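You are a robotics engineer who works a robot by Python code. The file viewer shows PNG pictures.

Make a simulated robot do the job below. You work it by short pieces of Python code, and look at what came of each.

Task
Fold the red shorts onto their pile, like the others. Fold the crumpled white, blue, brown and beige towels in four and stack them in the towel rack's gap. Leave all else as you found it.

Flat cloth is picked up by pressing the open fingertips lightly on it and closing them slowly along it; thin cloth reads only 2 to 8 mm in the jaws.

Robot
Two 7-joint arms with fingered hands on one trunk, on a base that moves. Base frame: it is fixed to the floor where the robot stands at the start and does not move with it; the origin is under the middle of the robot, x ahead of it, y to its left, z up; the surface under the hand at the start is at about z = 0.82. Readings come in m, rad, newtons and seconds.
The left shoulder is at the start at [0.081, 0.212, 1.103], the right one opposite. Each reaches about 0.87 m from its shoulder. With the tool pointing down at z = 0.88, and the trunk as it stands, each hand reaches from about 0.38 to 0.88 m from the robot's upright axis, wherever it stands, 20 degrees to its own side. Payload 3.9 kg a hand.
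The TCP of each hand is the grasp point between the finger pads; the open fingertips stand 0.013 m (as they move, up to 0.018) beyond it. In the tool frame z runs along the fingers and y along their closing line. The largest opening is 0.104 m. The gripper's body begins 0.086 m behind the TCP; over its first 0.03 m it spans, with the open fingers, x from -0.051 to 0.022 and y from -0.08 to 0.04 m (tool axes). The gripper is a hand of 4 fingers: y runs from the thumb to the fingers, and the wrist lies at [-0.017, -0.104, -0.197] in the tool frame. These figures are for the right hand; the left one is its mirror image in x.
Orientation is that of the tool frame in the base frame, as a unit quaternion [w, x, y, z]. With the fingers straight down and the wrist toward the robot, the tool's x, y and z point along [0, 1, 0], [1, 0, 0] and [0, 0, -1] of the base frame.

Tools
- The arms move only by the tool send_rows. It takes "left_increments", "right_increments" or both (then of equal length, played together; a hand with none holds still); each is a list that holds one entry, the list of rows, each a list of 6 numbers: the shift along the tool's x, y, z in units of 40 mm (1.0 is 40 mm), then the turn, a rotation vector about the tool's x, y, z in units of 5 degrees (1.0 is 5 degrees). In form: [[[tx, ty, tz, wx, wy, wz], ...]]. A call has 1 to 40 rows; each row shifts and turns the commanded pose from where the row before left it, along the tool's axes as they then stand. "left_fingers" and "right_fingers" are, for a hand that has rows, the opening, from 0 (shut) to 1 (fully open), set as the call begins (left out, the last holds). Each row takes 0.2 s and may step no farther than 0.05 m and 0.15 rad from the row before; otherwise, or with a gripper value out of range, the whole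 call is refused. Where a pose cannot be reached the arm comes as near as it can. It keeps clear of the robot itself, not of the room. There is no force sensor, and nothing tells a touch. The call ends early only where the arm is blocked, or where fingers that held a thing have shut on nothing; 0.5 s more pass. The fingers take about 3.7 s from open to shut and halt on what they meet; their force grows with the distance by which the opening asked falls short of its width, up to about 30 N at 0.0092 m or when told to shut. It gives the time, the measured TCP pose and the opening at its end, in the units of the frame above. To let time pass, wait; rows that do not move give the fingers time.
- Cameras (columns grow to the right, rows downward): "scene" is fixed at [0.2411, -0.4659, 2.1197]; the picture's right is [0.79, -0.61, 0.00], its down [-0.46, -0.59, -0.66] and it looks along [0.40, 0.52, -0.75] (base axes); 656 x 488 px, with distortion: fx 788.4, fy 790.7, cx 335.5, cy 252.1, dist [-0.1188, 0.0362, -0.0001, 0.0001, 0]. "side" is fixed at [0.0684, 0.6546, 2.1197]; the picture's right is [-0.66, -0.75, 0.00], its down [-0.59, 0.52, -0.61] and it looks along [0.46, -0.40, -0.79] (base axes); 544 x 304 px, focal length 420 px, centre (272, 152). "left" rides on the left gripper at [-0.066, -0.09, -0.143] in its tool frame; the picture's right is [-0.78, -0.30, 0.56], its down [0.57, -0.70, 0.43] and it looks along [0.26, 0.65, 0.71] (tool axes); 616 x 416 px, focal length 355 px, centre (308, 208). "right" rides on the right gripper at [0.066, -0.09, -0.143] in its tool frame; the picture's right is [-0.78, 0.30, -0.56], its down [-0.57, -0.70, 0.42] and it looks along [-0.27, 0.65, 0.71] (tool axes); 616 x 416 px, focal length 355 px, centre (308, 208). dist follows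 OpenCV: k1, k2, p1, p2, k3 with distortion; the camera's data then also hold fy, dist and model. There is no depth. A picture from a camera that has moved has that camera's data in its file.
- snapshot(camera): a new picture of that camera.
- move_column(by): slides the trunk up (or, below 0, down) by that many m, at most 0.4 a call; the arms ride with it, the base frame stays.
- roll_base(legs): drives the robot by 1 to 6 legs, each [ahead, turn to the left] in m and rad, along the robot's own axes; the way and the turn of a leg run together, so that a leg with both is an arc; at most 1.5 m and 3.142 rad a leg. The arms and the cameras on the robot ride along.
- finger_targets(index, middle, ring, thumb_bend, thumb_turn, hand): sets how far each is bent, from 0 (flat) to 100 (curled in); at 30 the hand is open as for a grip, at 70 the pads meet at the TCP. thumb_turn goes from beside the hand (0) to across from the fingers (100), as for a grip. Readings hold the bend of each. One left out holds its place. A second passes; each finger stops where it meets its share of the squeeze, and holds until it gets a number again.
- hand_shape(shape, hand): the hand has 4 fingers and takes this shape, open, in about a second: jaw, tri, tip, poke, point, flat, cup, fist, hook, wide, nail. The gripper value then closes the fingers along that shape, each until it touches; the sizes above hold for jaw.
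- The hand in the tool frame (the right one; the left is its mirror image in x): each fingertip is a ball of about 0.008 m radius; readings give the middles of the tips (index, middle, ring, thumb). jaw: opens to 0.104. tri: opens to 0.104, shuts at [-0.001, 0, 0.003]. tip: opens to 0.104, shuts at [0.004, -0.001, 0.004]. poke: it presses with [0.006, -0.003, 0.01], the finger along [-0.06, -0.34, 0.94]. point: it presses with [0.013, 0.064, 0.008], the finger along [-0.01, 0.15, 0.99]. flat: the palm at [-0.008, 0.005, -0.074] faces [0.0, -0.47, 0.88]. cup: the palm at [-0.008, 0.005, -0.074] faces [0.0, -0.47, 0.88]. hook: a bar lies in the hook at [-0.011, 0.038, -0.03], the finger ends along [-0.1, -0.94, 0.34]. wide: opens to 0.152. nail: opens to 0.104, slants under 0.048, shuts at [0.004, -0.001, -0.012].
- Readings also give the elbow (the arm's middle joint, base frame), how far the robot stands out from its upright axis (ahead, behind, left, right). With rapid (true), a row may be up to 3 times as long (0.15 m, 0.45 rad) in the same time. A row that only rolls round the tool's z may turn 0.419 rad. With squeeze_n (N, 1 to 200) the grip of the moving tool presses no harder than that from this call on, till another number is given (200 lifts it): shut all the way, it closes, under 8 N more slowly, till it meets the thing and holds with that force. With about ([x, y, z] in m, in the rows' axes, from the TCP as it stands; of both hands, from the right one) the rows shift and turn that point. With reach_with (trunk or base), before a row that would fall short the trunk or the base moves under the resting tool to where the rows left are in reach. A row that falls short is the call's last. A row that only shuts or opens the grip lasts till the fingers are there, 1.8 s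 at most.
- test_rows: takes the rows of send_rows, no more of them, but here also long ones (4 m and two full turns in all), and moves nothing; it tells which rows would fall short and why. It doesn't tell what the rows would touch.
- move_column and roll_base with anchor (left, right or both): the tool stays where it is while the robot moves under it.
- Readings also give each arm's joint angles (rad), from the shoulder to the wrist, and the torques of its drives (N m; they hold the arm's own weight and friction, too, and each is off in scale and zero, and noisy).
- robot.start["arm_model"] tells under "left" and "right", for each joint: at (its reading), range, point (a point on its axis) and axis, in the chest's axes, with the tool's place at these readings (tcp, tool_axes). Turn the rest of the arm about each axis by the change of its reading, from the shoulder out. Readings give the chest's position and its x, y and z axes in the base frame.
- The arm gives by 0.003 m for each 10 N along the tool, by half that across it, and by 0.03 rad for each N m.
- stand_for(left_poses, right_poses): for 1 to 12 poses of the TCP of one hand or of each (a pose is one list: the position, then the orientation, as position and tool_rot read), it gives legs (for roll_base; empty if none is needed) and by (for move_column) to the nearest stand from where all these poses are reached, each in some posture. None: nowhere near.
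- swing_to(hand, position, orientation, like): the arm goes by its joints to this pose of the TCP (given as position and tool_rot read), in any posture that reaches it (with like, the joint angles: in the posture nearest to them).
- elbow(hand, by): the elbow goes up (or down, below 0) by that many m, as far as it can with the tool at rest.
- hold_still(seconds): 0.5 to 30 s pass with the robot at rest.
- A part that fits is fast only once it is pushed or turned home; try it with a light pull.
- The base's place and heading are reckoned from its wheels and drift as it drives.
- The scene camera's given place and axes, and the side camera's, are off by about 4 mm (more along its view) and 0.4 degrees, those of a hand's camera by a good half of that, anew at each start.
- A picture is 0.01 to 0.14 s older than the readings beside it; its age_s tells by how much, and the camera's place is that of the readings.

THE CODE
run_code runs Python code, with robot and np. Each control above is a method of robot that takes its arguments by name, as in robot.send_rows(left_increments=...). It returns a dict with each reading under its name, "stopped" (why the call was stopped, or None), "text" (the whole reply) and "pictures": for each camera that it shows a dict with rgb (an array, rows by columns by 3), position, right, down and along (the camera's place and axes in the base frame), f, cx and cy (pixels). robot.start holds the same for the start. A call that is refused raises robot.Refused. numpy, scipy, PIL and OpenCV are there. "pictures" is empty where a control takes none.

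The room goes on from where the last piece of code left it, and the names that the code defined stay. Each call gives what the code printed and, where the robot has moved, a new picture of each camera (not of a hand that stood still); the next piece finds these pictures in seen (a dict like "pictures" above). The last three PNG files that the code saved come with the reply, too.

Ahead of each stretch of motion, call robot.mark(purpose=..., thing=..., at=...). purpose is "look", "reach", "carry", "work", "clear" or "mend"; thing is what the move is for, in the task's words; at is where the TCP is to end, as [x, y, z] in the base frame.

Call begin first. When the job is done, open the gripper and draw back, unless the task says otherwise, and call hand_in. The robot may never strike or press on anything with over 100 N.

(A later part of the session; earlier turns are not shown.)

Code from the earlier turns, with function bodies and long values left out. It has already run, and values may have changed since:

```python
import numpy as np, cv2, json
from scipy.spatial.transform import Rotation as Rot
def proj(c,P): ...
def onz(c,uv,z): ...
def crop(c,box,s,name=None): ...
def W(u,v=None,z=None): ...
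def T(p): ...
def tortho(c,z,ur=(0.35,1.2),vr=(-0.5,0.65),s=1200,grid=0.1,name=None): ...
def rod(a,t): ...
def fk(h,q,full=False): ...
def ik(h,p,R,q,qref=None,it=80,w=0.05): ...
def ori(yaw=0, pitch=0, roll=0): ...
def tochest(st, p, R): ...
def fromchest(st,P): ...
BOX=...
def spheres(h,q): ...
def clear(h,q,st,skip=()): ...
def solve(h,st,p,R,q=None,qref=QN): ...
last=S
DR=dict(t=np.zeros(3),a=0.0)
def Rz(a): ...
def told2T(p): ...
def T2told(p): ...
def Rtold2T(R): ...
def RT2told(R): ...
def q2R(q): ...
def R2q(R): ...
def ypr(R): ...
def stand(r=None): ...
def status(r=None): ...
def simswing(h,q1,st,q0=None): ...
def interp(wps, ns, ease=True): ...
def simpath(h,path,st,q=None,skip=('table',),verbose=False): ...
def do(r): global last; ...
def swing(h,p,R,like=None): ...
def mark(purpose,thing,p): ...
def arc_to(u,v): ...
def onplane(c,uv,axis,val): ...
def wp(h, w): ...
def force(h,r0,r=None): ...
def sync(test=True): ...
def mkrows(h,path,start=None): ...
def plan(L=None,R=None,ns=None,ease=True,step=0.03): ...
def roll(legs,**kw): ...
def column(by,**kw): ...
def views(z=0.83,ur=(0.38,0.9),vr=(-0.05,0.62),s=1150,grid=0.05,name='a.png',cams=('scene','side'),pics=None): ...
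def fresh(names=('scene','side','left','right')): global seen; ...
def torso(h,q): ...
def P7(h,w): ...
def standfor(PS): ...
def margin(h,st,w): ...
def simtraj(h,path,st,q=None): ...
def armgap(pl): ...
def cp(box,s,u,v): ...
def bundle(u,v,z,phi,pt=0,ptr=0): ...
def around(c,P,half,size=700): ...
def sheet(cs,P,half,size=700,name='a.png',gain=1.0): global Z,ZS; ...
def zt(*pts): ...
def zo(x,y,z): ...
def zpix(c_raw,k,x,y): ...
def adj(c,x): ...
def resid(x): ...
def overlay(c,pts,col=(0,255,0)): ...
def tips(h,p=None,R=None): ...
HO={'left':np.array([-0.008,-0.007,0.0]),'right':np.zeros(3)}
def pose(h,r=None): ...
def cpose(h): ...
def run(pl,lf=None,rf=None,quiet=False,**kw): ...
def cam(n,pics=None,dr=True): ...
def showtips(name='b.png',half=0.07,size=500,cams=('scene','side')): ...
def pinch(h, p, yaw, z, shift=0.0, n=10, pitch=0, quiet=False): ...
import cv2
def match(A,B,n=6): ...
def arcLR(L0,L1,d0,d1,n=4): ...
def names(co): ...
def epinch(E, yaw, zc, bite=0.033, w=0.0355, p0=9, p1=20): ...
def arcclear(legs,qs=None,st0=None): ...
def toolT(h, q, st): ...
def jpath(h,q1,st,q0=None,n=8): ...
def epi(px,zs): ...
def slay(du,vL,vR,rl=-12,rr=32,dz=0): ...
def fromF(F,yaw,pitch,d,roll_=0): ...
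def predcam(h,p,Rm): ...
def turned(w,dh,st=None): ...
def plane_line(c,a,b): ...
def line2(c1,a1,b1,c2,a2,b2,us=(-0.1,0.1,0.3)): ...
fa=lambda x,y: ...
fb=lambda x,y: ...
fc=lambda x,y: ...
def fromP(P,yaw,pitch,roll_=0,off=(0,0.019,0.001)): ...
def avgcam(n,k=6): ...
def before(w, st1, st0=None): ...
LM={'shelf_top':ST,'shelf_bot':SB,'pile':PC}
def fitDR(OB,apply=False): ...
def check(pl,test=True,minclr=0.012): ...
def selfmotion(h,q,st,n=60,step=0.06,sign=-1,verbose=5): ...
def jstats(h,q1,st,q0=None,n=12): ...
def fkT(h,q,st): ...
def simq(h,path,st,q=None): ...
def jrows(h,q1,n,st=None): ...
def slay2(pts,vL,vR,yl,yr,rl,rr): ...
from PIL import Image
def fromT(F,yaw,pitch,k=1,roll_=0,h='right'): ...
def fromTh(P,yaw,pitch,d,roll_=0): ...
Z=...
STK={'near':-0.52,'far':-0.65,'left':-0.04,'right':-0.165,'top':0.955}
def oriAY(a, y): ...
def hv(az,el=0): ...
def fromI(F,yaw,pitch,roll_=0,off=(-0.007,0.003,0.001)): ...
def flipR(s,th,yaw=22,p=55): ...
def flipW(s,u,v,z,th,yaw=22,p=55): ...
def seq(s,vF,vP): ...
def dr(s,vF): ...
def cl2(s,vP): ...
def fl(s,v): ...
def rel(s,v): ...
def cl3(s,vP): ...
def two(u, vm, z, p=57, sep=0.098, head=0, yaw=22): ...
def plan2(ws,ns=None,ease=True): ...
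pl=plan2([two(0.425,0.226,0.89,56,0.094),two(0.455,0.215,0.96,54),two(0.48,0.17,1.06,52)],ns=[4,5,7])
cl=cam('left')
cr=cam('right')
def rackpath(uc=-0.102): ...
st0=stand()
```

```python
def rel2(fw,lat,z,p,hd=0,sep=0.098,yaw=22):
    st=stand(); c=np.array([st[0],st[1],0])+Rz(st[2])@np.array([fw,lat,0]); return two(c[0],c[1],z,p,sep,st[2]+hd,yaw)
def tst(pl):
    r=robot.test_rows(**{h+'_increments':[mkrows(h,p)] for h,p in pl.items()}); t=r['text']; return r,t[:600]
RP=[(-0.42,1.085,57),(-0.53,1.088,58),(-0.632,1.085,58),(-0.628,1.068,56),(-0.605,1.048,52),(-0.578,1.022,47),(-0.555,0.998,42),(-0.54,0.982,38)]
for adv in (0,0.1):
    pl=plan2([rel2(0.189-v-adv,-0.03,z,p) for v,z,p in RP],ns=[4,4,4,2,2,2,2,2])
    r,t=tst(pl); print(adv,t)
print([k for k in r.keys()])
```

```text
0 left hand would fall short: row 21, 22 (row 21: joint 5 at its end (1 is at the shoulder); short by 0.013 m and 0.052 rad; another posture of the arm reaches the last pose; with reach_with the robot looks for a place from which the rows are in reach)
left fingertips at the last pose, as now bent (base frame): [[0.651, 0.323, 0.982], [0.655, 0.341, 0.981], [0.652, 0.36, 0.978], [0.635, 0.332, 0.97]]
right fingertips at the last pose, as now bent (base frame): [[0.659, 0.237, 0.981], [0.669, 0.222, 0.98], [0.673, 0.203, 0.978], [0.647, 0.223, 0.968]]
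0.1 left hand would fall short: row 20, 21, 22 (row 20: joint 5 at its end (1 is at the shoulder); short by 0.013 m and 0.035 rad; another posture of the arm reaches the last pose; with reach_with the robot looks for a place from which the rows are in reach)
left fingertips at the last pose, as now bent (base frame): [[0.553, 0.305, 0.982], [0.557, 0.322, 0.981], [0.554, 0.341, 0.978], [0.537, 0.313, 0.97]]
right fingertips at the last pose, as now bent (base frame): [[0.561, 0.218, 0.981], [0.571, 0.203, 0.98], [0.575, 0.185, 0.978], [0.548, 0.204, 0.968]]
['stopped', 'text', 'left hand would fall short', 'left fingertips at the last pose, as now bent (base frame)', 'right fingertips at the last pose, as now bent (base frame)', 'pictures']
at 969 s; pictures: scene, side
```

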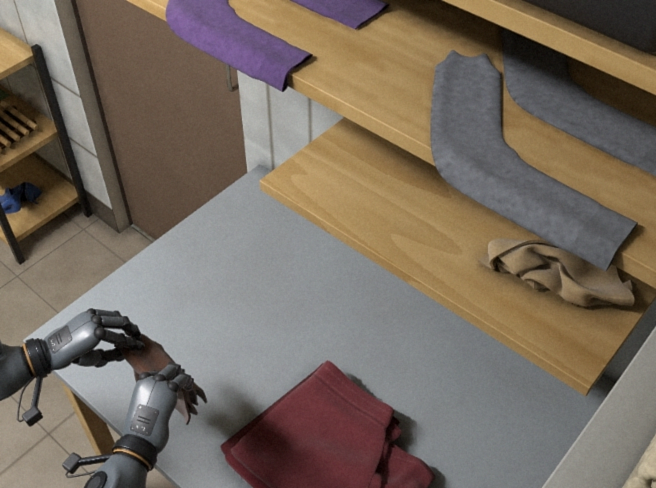

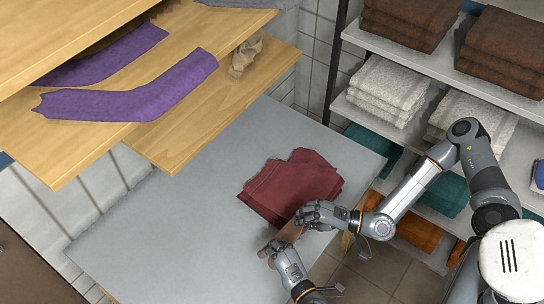

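```python
def two(u,vm,z,p=57,sep=0.098,head=0,yaw=22,tw=0):
    out={}
    for h,s in (('right',1),('left',-1)):
        Rm=Rz(head)@Rot.from_euler('y',57-p,degrees=True).as_matrix()@ori(s*yaw+tw,57,0); P=np.array([u,vm,z])+Rz(head)@np.array([0,-s*sep/2,0])
        out[h]=tuple(float(x) for x in P)+tuple(float(x) for x in ypr(Rm))
    return out
st0=stand()
def trial(bu,bv,hd,cz,head,tw,pend,qs=None):
    st=(bu,bv,hd,cz); res=[]
    ws=[two(-0.102,v,z,max(p,pend),0.098,head,22,tw) for v,z,p in RP]
    for h in ('left','right'):
        p,Rm=pose(h); dh=hd-st0[2]
        p0=np.array([bu,bv,cz-st0[3]])+Rz(dh)@(p-np.array([st0[0],st0[1],0])); start=(p0,Rz(dh)@Rm)
        path=interp([start]+[wp(h,w[h]) for w in ws],[5]+[2]*(len(ws)-1),False)
        q2,e2,wc2=simpath(h,path,st,None if qs is None else qs[h]); res.append((q2.round(1).tolist(),float(e2),round(float(wc2[0]),3),wc2[1],wc2[2]))
    return res
for bu,bv,hd in [(-0.038,0.189,-82),(-0.038,0.189,-90),(-0.038,0.10,-90),(-0.038,0.10,-80)]:
    for cz in (1.247,1.33):
        for head,tw in [(-93,-10)]:
            for pend in (38,48):
                print(bu,bv,hd,cz,pend,trial(bu,bv,hd,cz,head,tw,pend))
```

```text
-0.038 0.189 -82 1.247 38 [([1.3, 0.5, -1.4, 1.2, 2.8, 0.2, -1.1], 0.0044, -0.003, 'rack2', 13), ([1.1, 1.2, -1.7, 1.7, -0.5, -0.8, 2.3], 0.0002, 0.017, 'post2', 13)]
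-0.038 0.189 -82 1.247 48 [([1.0, 0.5, -1.0, 1.2, 2.7, 0.1, -1.5], 0.0044, -0.003, 'rack2', 13), ([1.0, 1.1, -1.7, 1.6, -0.7, -0.9, 2.4], 0.0002, 0.017, 'post2', 13)]
-0.038 0.189 -82 1.33 38 [([1.6, -0.4, 2.5, 0.8, -0.1, -0.9, -2.0], 1.5585, -0.004, 'top', 19), ([1.0, 1.0, -1.7, 1.4, -0.6, -0.8, 2.5], 0.0002, 0.012, 'post2', 13)]
-0.038 0.189 -82 1.33 48 [([1.5, -0.4, 2.5, 0.8, 0.0, -1.0, -2.2], 1.5582, -0.022, 'rack2', 19), ([1.0, 1.0, -1.7, 1.4, -0.8, -0.9, 2.6], 0.0002, 0.012, 'post2', 13)]
-0.038 0.189 -90 1.247 38 [([1.2, 0.8, -1.4, 1.4, 2.8, 0.3, -1.1], 0.0038, -0.003, 'rack2', 13), ([1.2, 1.0, -1.7, 1.5, -0.4, -0.7, 2.2], 0.0002, 0.016, 'post2', 13)]
-0.038 0.189 -90 1.247 48 [([0.9, 0.7, -0.9, 1.4, 2.7, 0.2, -1.6], 0.0038, -0.003, 'rack2', 13), ([1.1, 0.9, -1.6, 1.5, -0.7, -0.8, 2.4], 0.0002, 0.016, 'post2', 13)]
-0.038 0.189 -90 1.33 38 [([0.9, 0.6, -1.1, 1.2, 2.8, 0.1, -1.5], 0.0001, -0.003, 'rack2', 13), ([1.1, 0.8, -1.7, 1.3, -0.6, -0.7, 2.4], 0.0002, 0.011, 'post2', 13)]
-0.038 0.189 -90 1.33 48 [([0.7, 0.4, -0.7, 1.2, 2.5, -0.0, -1.7], 0.0001, -0.003, 'rack2', 13), ([1.0, 0.8, -1.7, 1.2, -0.9, -0.8, 2.6], 0.0002, 0.011, 'post2', 13)]
-0.038 0.1 -90 1.247 38 [([1.2, 0.9, -1.5, 1.8, 2.8, 0.5, -1.1], 0.0019, -0.003, 'rack2', 13), ([1.1, 1.1, -1.7, 1.9, -0.5, -0.9, 2.2], 0.0001, 0.022, 'post2', 13)]
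-0.038 0.1 -90 1.247 48 [([0.8, 0.9, -1.0, 1.8, 2.7, 0.4, -1.5], 0.0019, -0.003, 'rack2', 13), ([1.0, 1.1, -1.7, 1.8, -0.7, -1.0, 2.3], 0.0002, 0.022, 'post2', 13)]
-0.038 0.1 -90 1.33 38 [([0.7, 0.8, -1.0, 1.6, 2.8, 0.3, -1.6], 0.0002, -0.003, 'rack2', 13), ([1.0, 1.0, -1.7, 1.7, -0.6, -0.9, 2.3], 0.0002, 0.017, 'post2', 13)]
-0.038 0.1 -90 1.33 48 [([0.5, 0.6, -0.8, 1.6, 2.6, 0.2, -1.7], 0.0002, -0.003, 'rack2', 13), ([0.9, 0.9, -1.7, 1.6, -0.9, -1.0, 2.5], 0.0002, 0.017, 'post2', 13)]
-0.038 0.1 -80 1.247 38 [([1.3, 0.7, -1.5, 1.6, 2.8, 0.4, -1.1], 0.0027, -0.003, 'rack2', 13), ([1.0, 1.4, -1.7, 2.0, -0.5, -1.0, 2.3], 0.0002, 0.02, 'post2', 13)]
-0.038 0.1 -80 1.247 48 [([0.9, 0.6, -1.1, 1.6, 2.7, 0.3, -1.5], 0.0027, -0.003, 'rack2', 13), ([1.0, 1.3, -1.7, 2.0, -0.7, -1.1, 2.4], 0.0002, 0.02, 'post2', 13)]
-0.038 0.1 -80 1.33 38 [([0.9, 0.5, -1.2, 1.4, 2.8, 0.2, -1.5], 0.0002, -0.003, 'rack2', 13), ([0.9, 1.2, -1.7, 1.8, -0.7, -1.0, 2.4], 0.0002, 0.016, 'post2', 13)]
-0.038 0.1 -80 1.33 48 [([0.6, 0.4, -0.9, 1.4, 2.6, 0.1, -1.8], 0.0002, -0.003, 'rack2', 13), ([0.9, 1.1, -1.7, 1.7, -0.8, -1.1, 2.5], 0.0002, 0.016, 'post2', 13)]
at 969 s; pictures: none, as the robot has not moved
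```

```python
cs=avgcam('scene',8);cd=avgcam('side',8);cl=avgcam('left',3);cr=avgcam('right',3)
sheet([cl,cr,cs,cd],(0.50,0.17,0.99),0.13,size=750,gain=1.6)
```

```text
at 969 s; pictures: a.png
```

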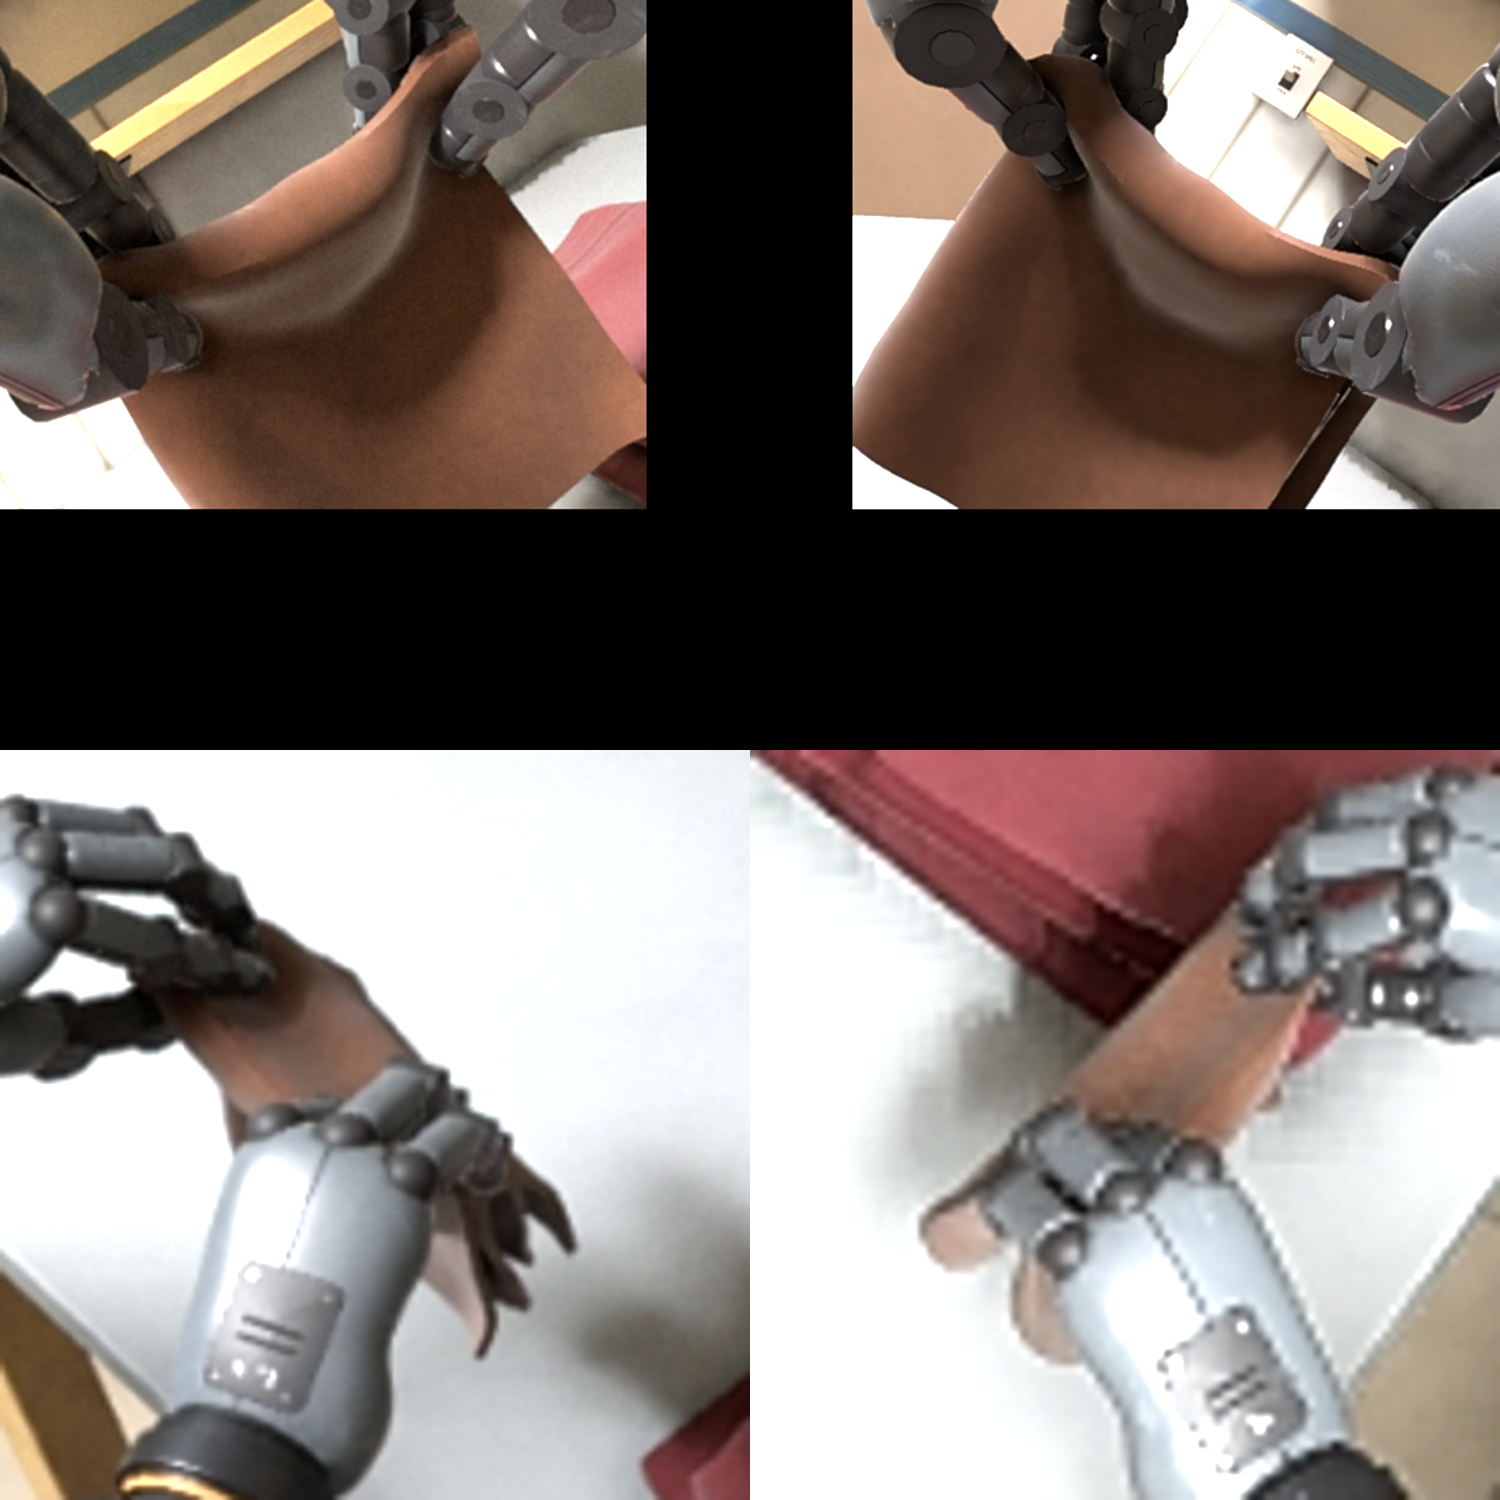

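```python
print('bottom right corner',zt((665,428),(480,1355)),zt((665,428),(480,1355),(1272,1105)))
print('bottom left corner',zt((845,440),(1055,1358)))
for v in (0.095,0.105): print(v,[onplane(Z[2],(x,y-750),1,v).round(3) for x,y in [(480,1355),(527,1305),(527,1258),(574,1250)]])
for v in (0.235,0.245): print(v,[onplane(Z[3],(x-750,y-750),1,v).round(3) for x,y in [(1055,1358),(945,1268)]])
```

```text
bottom right corner (array([0.478, 0.108, 0.935]), array([0., 0.])) (array([0.479, 0.108, 0.934]), array([0.001, 0.001, 0.001]))
bottom left corner (array([0.487, 0.232, 0.928]), array([0.001, 0.001]))
0.095 [array([0.471, 0.095, 0.959]), array([0.494, 0.095, 0.963]), array([0.499, 0.095, 0.988]), array([0.518, 0.095, 0.97 ])]
0.105 [array([0.477, 0.105, 0.94 ]), array([0.5  , 0.105, 0.944]), array([0.505, 0.105, 0.97 ]), array([0.524, 0.105, 0.95 ])]
0.235 [array([0.485, 0.235, 0.939]), array([0.533, 0.235, 0.95 ])]
0.245 [array([0.478, 0.245, 0.969]), array([0.524, 0.245, 0.98 ])]
at 969 s; pictures: none, as the robot has not moved
```

```python
RP=[(-0.42,1.10,66),(-0.53,1.102,72),(-0.628,1.098,72),(-0.628,1.072,70),(-0.607,1.048,65),(-0.58,1.022,60),(-0.556,0.998,55),(-0.54,0.982,52)]
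for bu,bv,hd,cz in [(-0.038,0.189,-84,1.247),(-0.038,0.189,-90,1.247),(-0.038,0.189,-90,1.29),(-0.06,0.189,-90,1.247),(-0.038,0.12,-88,1.247)]:
    for head,tw in [(-93,-10),(-92,-14)]:
        print(bu,bv,hd,cz,head,tw,trial(bu,bv,hd,cz,head,tw,0))
```

```text
-0.038 0.189 -84 1.247 -93 -10 [([0.9, 0.5, -0.9, 1.3, 2.6, 0.1, -1.6], 0.0005, 0.018, 'stackW', 16), ([1.0, 1.1, -1.7, 1.5, -0.8, -0.9, 2.5], 0.0001, 0.009, 'post2', 13)]
-0.038 0.189 -84 1.247 -92 -14 [([0.9, 0.5, -0.9, 1.3, 2.5, -0.0, -1.6], 0.0011, 0.014, 'stackW', 16), ([1.0, 1.0, -1.7, 1.6, -0.7, -1.0, 2.4], 0.0001, 0.021, 'post2', 13)]
-0.038 0.189 -90 1.247 -93 -10 [([0.8, 0.6, -0.8, 1.4, 2.6, 0.1, -1.6], 0.0002, 0.018, 'stackW', 15), ([1.1, 0.9, -1.6, 1.4, -0.8, -0.9, 2.4], 0.0001, 0.009, 'post2', 13)]
-0.038 0.189 -90 1.247 -92 -14 [([0.8, 0.6, -0.8, 1.4, 2.6, 0.0, -1.6], 0.0008, 0.013, 'stackW', 15), ([1.1, 0.9, -1.6, 1.5, -0.7, -0.9, 2.4], 0.0001, 0.021, 'post2', 13)]
-0.038 0.189 -90 1.29 -93 -10 [([0.7, 0.5, -0.7, 1.3, 2.3, 0.1, -1.5], 0.0001, 0.018, 'stackW', 16), ([1.0, 0.8, -1.7, 1.3, -0.9, -0.9, 2.5], 0.0002, 0.008, 'post2', 13)]
-0.038 0.189 -90 1.29 -92 -14 [([0.7, 0.5, -0.7, 1.3, 2.4, -0.1, -1.5], 0.0001, 0.014, 'stackW', 16), ([1.0, 0.8, -1.7, 1.3, -0.8, -0.9, 2.5], 0.0002, 0.02, 'post2', 13)]
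-0.06 0.189 -90 1.247 -93 -10 [([0.8, 0.7, -0.8, 1.4, 2.6, 0.1, -1.6], 0.0004, 0.018, 'stackW', 15), ([1.1, 0.9, -1.6, 1.4, -0.8, -0.9, 2.4], 0.0001, 0.009, 'post2', 13)]
-0.06 0.189 -90 1.247 -92 -14 [([0.8, 0.6, -0.8, 1.4, 2.6, 0.0, -1.5], 0.0009, 0.013, 'stackW', 15), ([1.1, 0.8, -1.6, 1.4, -0.7, -0.9, 2.3], 0.0001, 0.021, 'post2', 13)]
-0.038 0.12 -88 1.247 -93 -10 [([0.7, 0.7, -0.8, 1.7, 2.7, 0.2, -1.7], 0.0001, 0.017, 'stackW', 15), ([1.0, 1.1, -1.7, 1.7, -0.8, -1.0, 2.4], 0.0001, 0.012, 'post2', 13)]
-0.038 0.12 -88 1.247 -92 -14 [([0.7, 0.7, -0.8, 1.6, 2.7, 0.2, -1.7], 0.0002, 0.012, 'stackW', 15), ([1.0, 1.1, -1.7, 1.8, -0.7, -1.1, 2.3], 0.0001, 0.024, 'post2', 13)]
at 969 s; pictures: none, as the robot has not moved
```

```python
qr=np.array(last['right_joint angles']); p,Rm=pose('right'); pc,Rc=tochest(st0,p,Rm)
print('elbow now',last['right_elbow'])
def elz(h,q): return fk(h,q,True)[2][3]
e0=elz('right',qr)
for ref in ([0.6,1.1,-1.2,2.3,-0.6,-0.9,1.6],[0.2,0.9,-0.8,2.3,-0.3,-0.9,1.2],[0.0,0.6,-0.5,2.3,0,-0.9,0.8]):
    q,e=ik('right',pc,Rc,qr,np.array(ref),it=200,w=0.1)
    print(q.round(2),round(e,4),'d elbow',(elz('right',q)-e0).round(3))
    for head,tw in [(-92,-6),(-92,-10)]:
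        print('   ',head,tw,trial(-0.038,0.189,-88,1.27,head,tw,0,{'right':q,'left':np.array(last['left_joint angles'])}))
```

```text
elbow now [0.2501, -0.2461, 1.235]
[ 0.46  1.19 -1.11  2.25 -0.91 -0.81  1.95] 0.0001 d elbow [-0.06  -0.006 -0.093]
    -92 -6 [([0.8, 0.5, -0.8, 1.4, 2.5, 0.2, -1.5], 0.0001, 0.021, 'rack2', 19), ([0.6, 0.8, -1.1, 1.3, -1.2, -0.5, 2.4], 0.0002, -0.012, 'post2', 13)]
    -92 -10 [([0.7, 0.5, -0.8, 1.3, 2.5, 0.1, -1.5], 0.0001, 0.02, 'rack2', 19), ([0.6, 0.8, -1.1, 1.4, -1.1, -0.6, 2.3], 0.0002, 0.005, 'post2', 13)]
[-0.02  0.74 -0.67  2.24 -0.79 -0.52  1.34] 0.0002 d elbow [-0.152  0.062 -0.215]
    -92 -6 [([0.8, 0.5, -0.8, 1.4, 2.5, 0.2, -1.5], 0.0001, 0.021, 'rack2', 19), ([0.2, 0.1, -0.1, 1.3, -1.4, 0.1, 1.5], 0.0002, 0.024, 'rack2', 19)]
    -92 -10 [([0.7, 0.5, -0.8, 1.3, 2.5, 0.1, -1.5], 0.0001, 0.02, 'rack2', 19), ([0.3, 0.2, -0.2, 1.3, -1.6, -0.1, 1.9], 0.0002, 0.004, 'post2', 13)]
[-0.19  0.38 -0.57  2.29 -0.45 -0.44  0.67] 0.0001 d elbow [-0.204  0.151 -0.262]
    -92 -6 [([0.8, 0.5, -0.8, 1.4, 2.5, 0.2, -1.5], 0.0001, 0.021, 'rack2', 19), ([0.2, 0.1, -0.2, 1.4, -0.5, -0.1, 0.7], 0.0001, 0.024, 'rack2', 19)]
    -92 -10 [([0.7, 0.5, -0.8, 1.3, 2.5, 0.1, -1.5], 0.0001, 0.02, 'rack2', 19), ([0.2, -0.0, -0.1, 1.4, -0.6, -0.1, 0.6], 0.0002, 0.024, 'rack2', 19)]
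at 969 s; pictures: none, as the robot has not moved
```

```python
legs=[(0,np.radians(-88.5))]
res=arcclear(legs); print(res)
if min(v[0] for v in res[0].values())>0.04:
    mark('carry','brown towel',(-0.10,-0.33,1.06))
    roll(legs)
    HO['left']=np.array([-0.004,0.008,-0.002])
    fresh()
    print(pose('left')[0].round(3),pose('right')[0].round(3))
```

```text
({'left': (0.156, 'rack2', 19, -89), 'right': (0.084, 'rack2', 5, -27)}, array([ -0.035,   0.188, -88.946,   1.247]))
t 973.1 stopped None stand [ -0.035   0.188 -84.36    1.247] out [0.55, 0.24, 0.52, 0.54]
  left [ 0.049 -0.336  1.061] ypr [-103.7   52.4   -2.9] w 0.0 bend [67.0, 70.0, 72.0, 66.0, 100.0] q [ 0.26  0.96 -0.58  2.42  2.86  0.76 -1.94] clr (np.float64(0.164), 'rack2', 19)
  right [-0.046 -0.331  1.061] ypr [-64.7  52.5   3.3] w 0.0 bend [69.0, 70.0, 71.0, 65.0, 100.0] q [ 1.04  1.31 -1.71  2.27 -0.89 -1.04  2.24] clr (np.float64(0.155), 'rack2', 19)
[ 0.053 -0.321  1.059] [-0.046 -0.331  1.061]
at 973 s; pictures: scene, right, left, side
```

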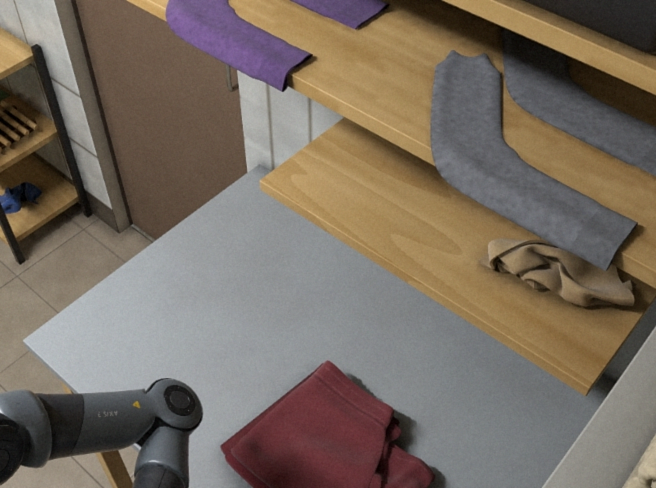

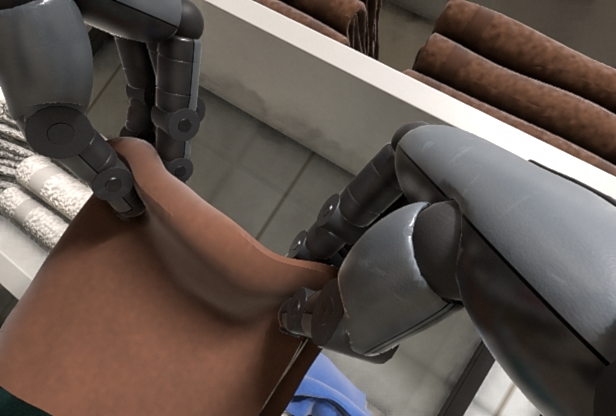

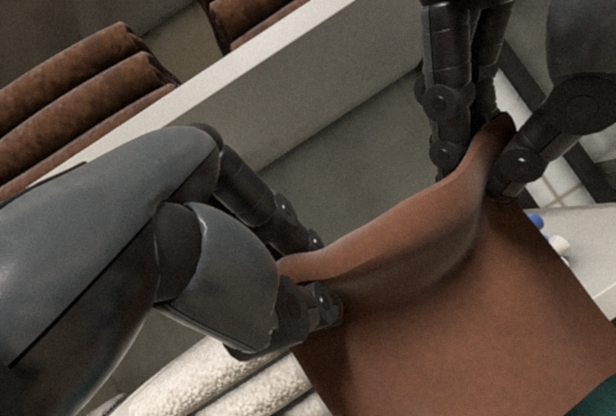

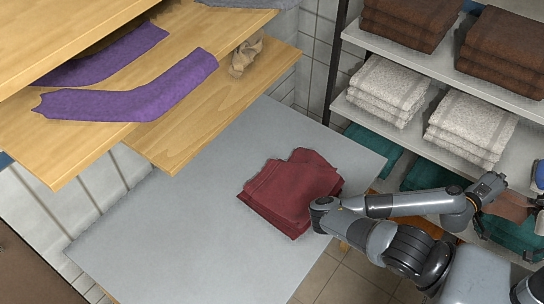

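```python
print(DR); print(LM if len(str(LM))<1500 else list(LM)[:10])
def lines(c,segs,col=(0,255,0)):
    c=dict(c); im=c['rgb'].copy()
    for a,b in segs:
        uv=proj(c,np.linspace(a,b,40)); ok=(np.abs(uv)<5000).all(1)
        for i in range(39):
            if ok[i] and ok[i+1]: cv2.line(im,tuple(int(round(x)) for x in uv[i]),tuple(int(round(x)) for x in uv[i+1]),col,1)
    c['rgb']=im; return c
def big(c,k=2):
    c=dict(c); h,w=c['rgb'].shape[:2]; c['rgb']=np.array(Image.fromarray(c['rgb']).resize((w*k,h*k),Image.BICUBIC)); c['f']=c['f']*k; c['fy']=c.get('fy',c['f']/k)*k; c['cx']=(c['cx']+.5)*k-.5; c['cy']=(c['cy']+.5)*k-.5; return c
S=STK
RK=[((-0.33,-0.475,1.205),(0.6,-0.475,1.205)),((-0.33,-0.475,1.235),(0.6,-0.475,1.235)),((-0.33,-0.475,0.887),(0.6,-0.475,0.887)),((-0.31,-0.475,0.7),(-0.31,-0.475,1.4)),
    ((0.085,-0.52,0.887),(0.085,-0.52,1.01)),((0.085,-0.52,1.01),(0.085,-0.78,1.01))]
def stk(S): 
    c=[(S['left'],S['near'],S['top']),(S['right'],S['near'],S['top']),(S['right'],S['far'],S['top']),(S['left'],S['far'],S['top'])]; return [(c[i],c[(i+1)%4]) for i in range(4)]
def rackview(name='a.png'):
    global CL,CR
    CL=big(avgcam('left',3)); CR=big(avgcam('right',3))
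    Image.fromarray(np.vstack([lines(lines(c,RK),stk(STK),(255,0,0))['rgb'] for c in (CL,CR)])).save(name)
rackview()
```

```text
{'t': array([0.004, 0.01 , 0.   ]), 'a': np.float64(0.8292956955744821)}
{'shelf_top': array([0.826, 0.25 , 1.159]), 'shelf_bot': array([0.826, 0.252, 1.138]), 'pile': array([0.781, 0.058, 0.827])}
at 973 s; pictures: a.png
```

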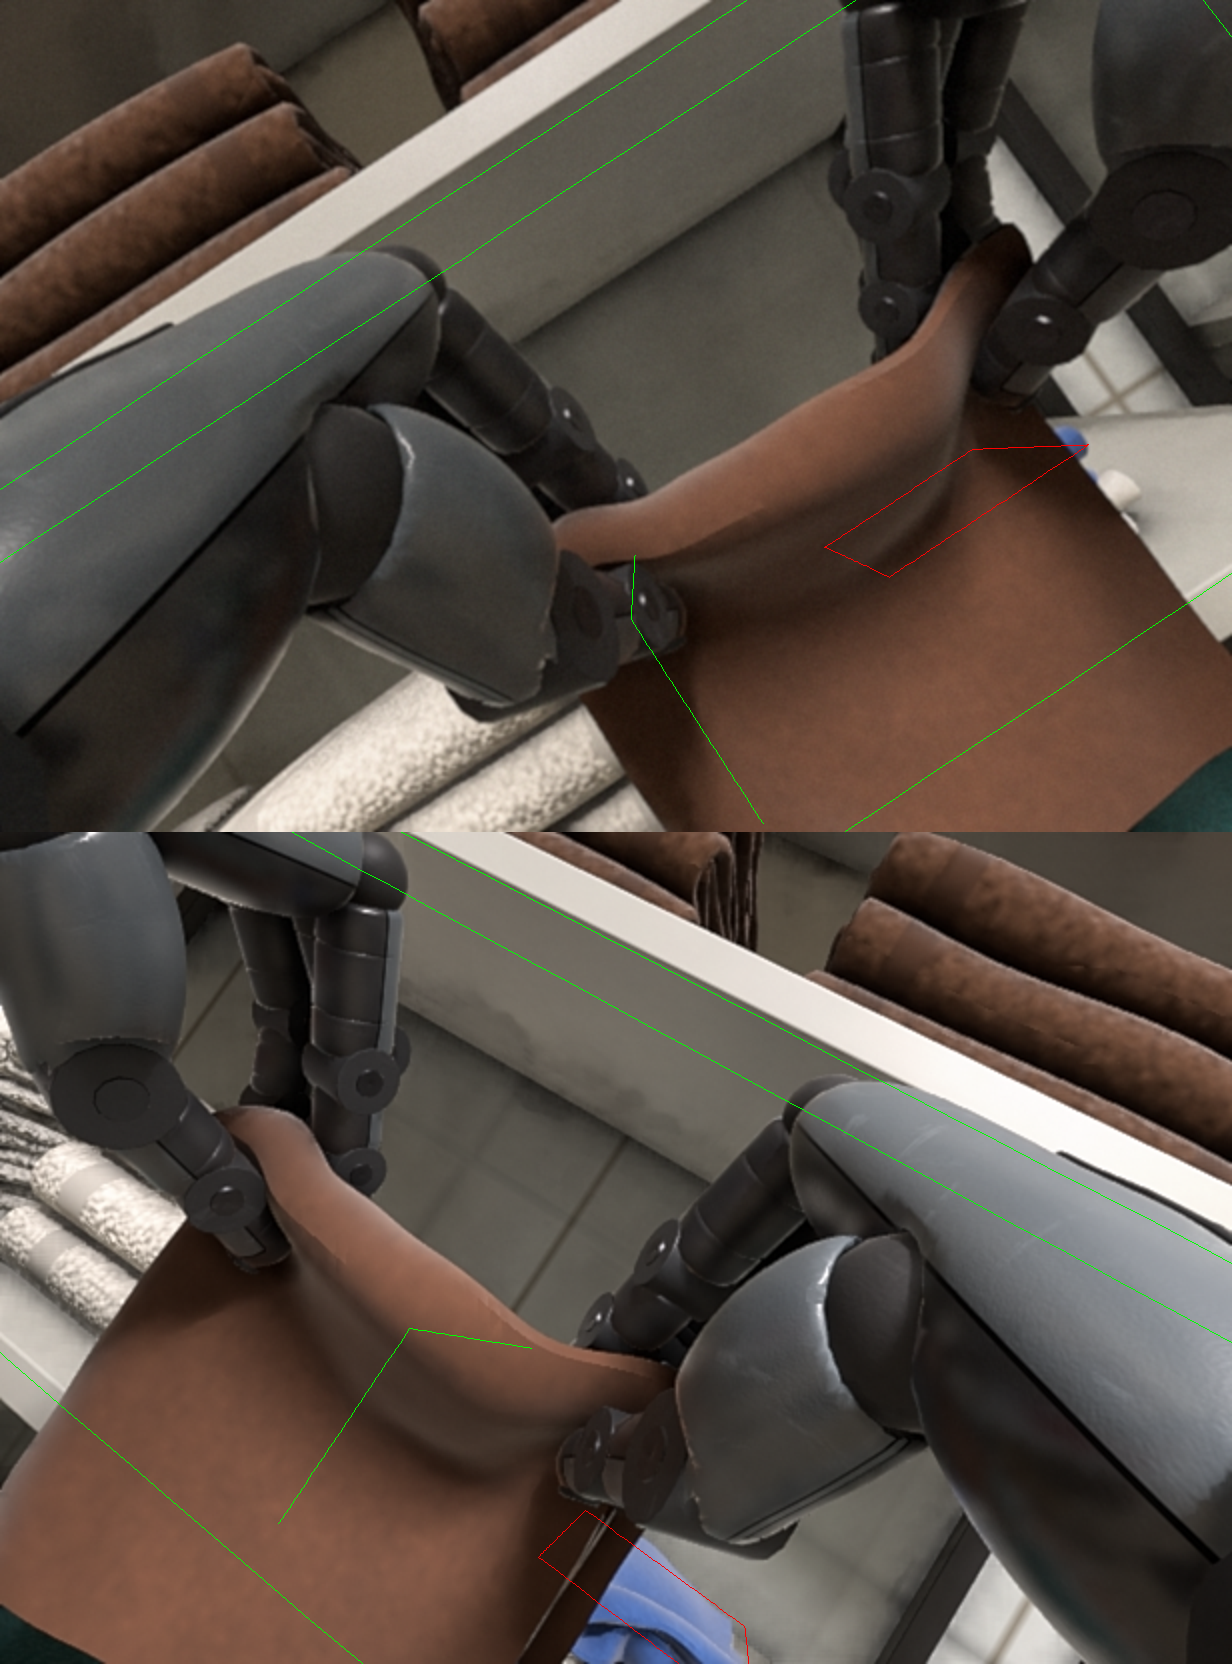

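```python
for nm,c,pts in [('L under',CL,[(365,243),(705,0)]),('R under',CR,[(410,0),(880,1078-832),(1232,1245-832)])]:
    print(nm,[onplane(c,p,1,-0.475).round(3) for p in pts],[onz(c,p,1.205).round(3) for p in pts])
CD=big(avgcam('side',6),3)
Image.fromarray(lines(lines(CD,RK),stk(STK),(255,0,0))['rgb'][:, 800:]).save('a.png')
```

```text
L under [array([ 0.088, -0.475,  1.238]), array([-0.115, -0.475,  1.246])] [array([ 0.078, -0.407,  1.205]), array([-0.079, -0.394,  1.205])]
R under [array([ 0.228, -0.475,  1.237]), array([-0.058, -0.475,  1.236]), array([-0.216, -0.475,  1.242])] [array([ 0.168, -0.41 ,  1.205]), array([-0.06 , -0.412,  1.205]), array([-0.183, -0.402,  1.205])]
at 973 s; pictures: a.png
```

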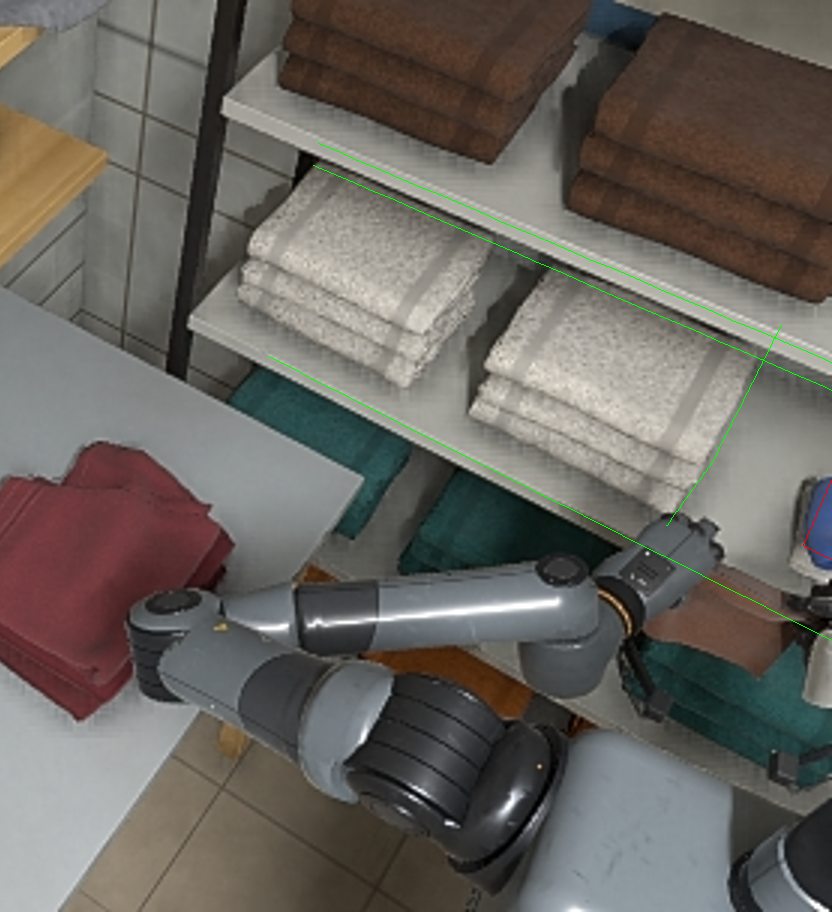

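```python
BOX['rack2']=((-0.33,-0.9,1.228),(0.75,-0.462,1.262))
UC=-0.100
def rk(v,z,p,u=None,head=-91,tw=-12,sep=0.098): return two(UC if u is None else u,v,z,p,sep,head,22,tw)
pl=plan2([rk(-0.385,1.10,62,-0.06,-88,-6),rk(-0.47,1.112,69,-0.095),rk(-0.55,1.112,71)],ns=[5,5,5])
mark('carry','brown towel',pl['right'][-1][0])
if check(pl): run(pl)
fresh(); rackview()
```

```text
left 15 rows; max step 0.023 0.056 [ 0.78  0.41 -0.58  1.43  2.52 -0.02 -1.88] err 0.0 clr 0.032 ('rack2', 19, 10)
right 15 rows; max step 0.022 0.056 [ 1.12  1.14 -1.6   1.6  -0.93 -1.07  2.46] err 0.0002 clr 0.036 ('rack2', 19, 11)
arm gap 0.046 13 [21, 21]
every row is in reach
t 977.1 stopped None
  left [-0.05  -0.551  1.111] err [ 0.7 -0.6 -0.8] ypr [-142.5   67.3   19.7] w 0.0 bend [66, 70, 72, 66] q [ 0.8  0.4 -0.6  1.4  2.3  0.  -1.6] clr 0.03 rack2
  right [-0.148 -0.549  1.112] err [ 1.  -0.2 -0.1] ypr [-74.7  70.5  -7. ] w 0.0 bend [69, 68, 71, 66] q [ 1.1  1.1 -1.6  1.6 -0.9 -1.1  2.5] clr 0.036 rack2
at 978 s; pictures: scene, right, left, side, a.png
```

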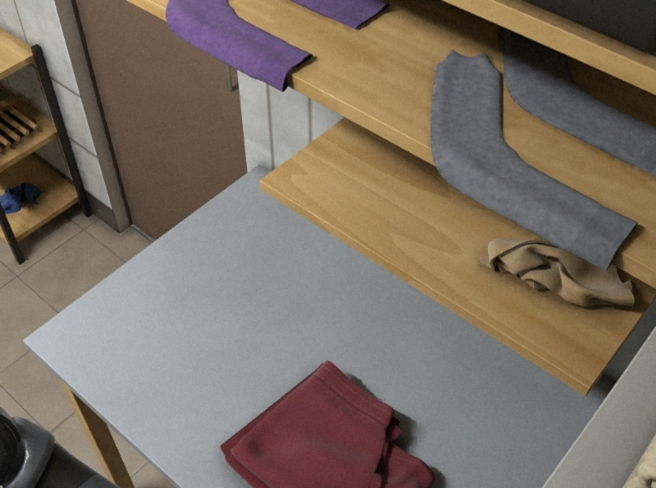

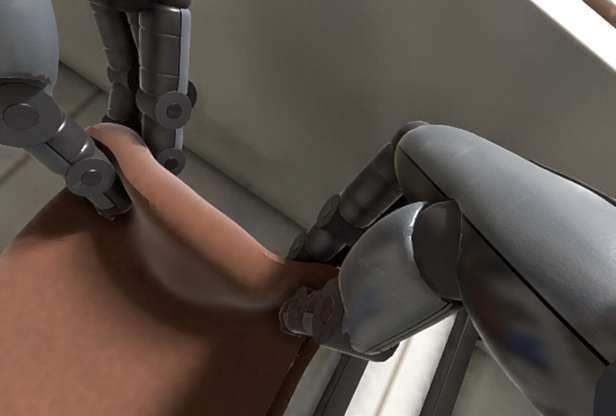

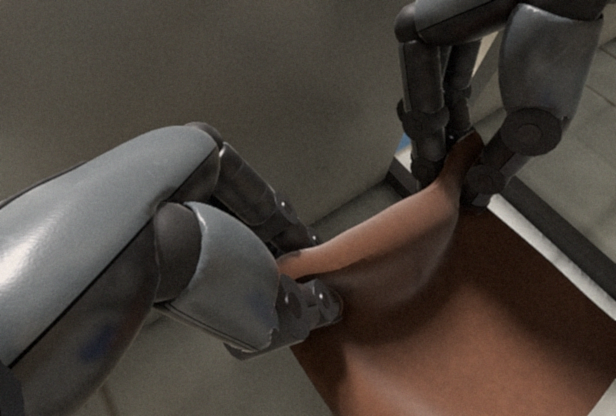

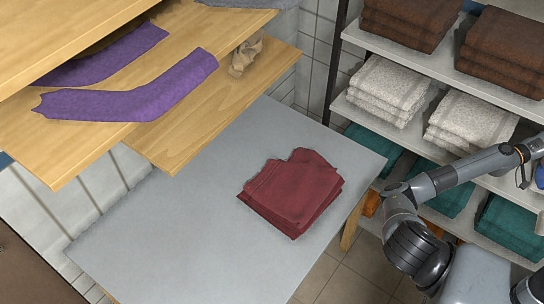

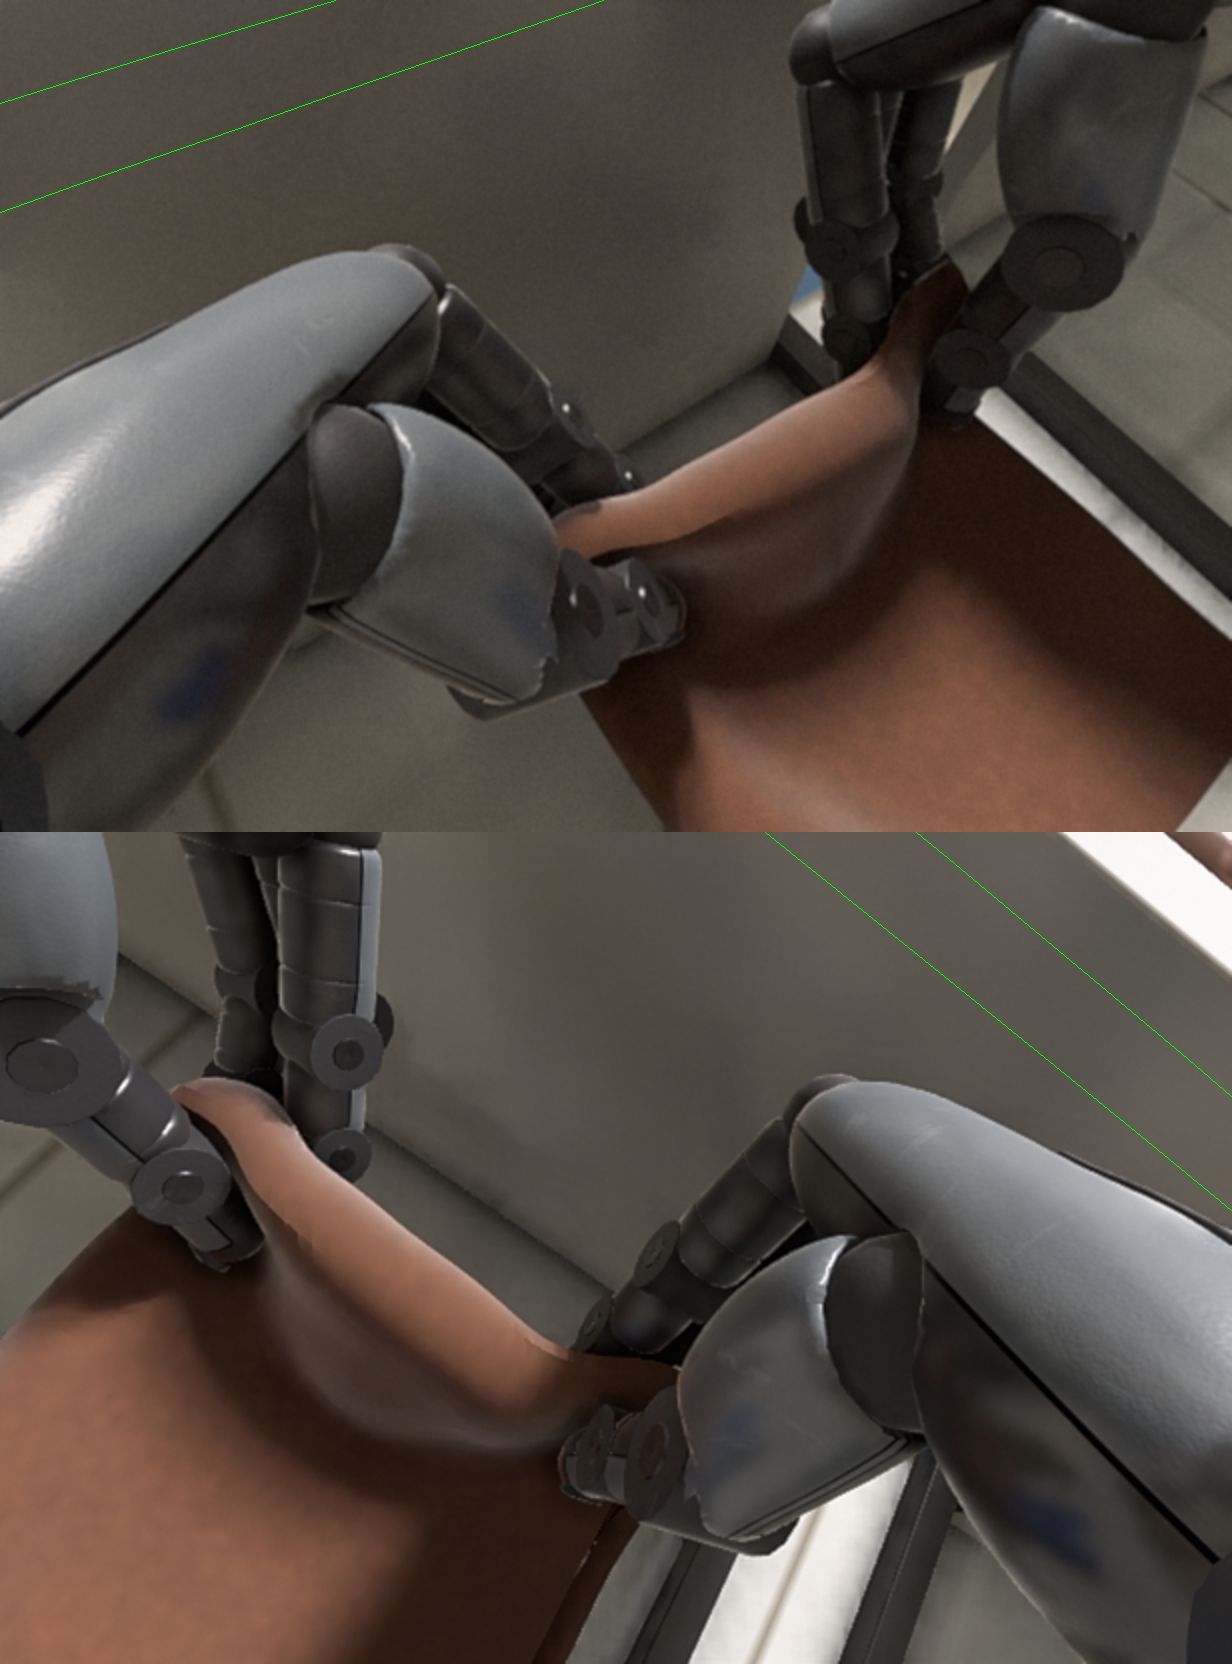

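```python
print([onplane(CR,p,1,-0.465).round(3) for p in [(1048,0),(1232,150)]],[onz(CR,p,1.233).round(3) for p in [(1048,0),(1232,150)]])
pl=plan2([rk(-0.622,1.105,71),rk(-0.625,1.078,70),rk(-0.607,1.060,67),rk(-0.578,1.034,61)],ns=[5,3,3,4])
mark('carry','brown towel',pl['right'][-1][0])
if check(pl): run(pl)
fresh(); rackview()
```

```text
[array([-0.151, -0.465,  1.247]), array([-0.206, -0.465,  1.249])] [array([-0.148, -0.458,  1.233]), array([-0.197, -0.457,  1.233])]
left 15 rows; max step 0.019 0.032 [ 0.82  0.32 -0.64  1.21  2.18 -0.04 -1.48] err 0.0002 clr 0.024 ('stackW', 16, 8)
right 15 rows; max step 0.019 0.032 [ 1.09  1.02 -1.62  1.42 -0.88 -0.93  2.53] err 0.0002 clr 0.013 ('post2', 13, 5)
arm gap 0.046 0 [21, 21]
every row is in reach
t 982.4 stopped None
  left [-0.051 -0.579  1.033] err [-0.   0.2 -0.8] ypr [-128.8   60.3    4.6] w 0.0 bend [67, 70, 72, 66] q [ 0.8  0.3 -0.6  1.2  2.2 -0.1 -1.5] clr 0.034 stackW
  right [-0.149 -0.576  1.033] err [ 0.   0.8 -0.9] ypr [-79.4  61.2  -1.4] w 0.0 bend [70, 68, 71, 66] q [ 1.1  1.  -1.6  1.4 -0.9 -0.9  2.5] clr 0.057 post2
at 983 s; pictures: scene, right, left, side, a.png
```

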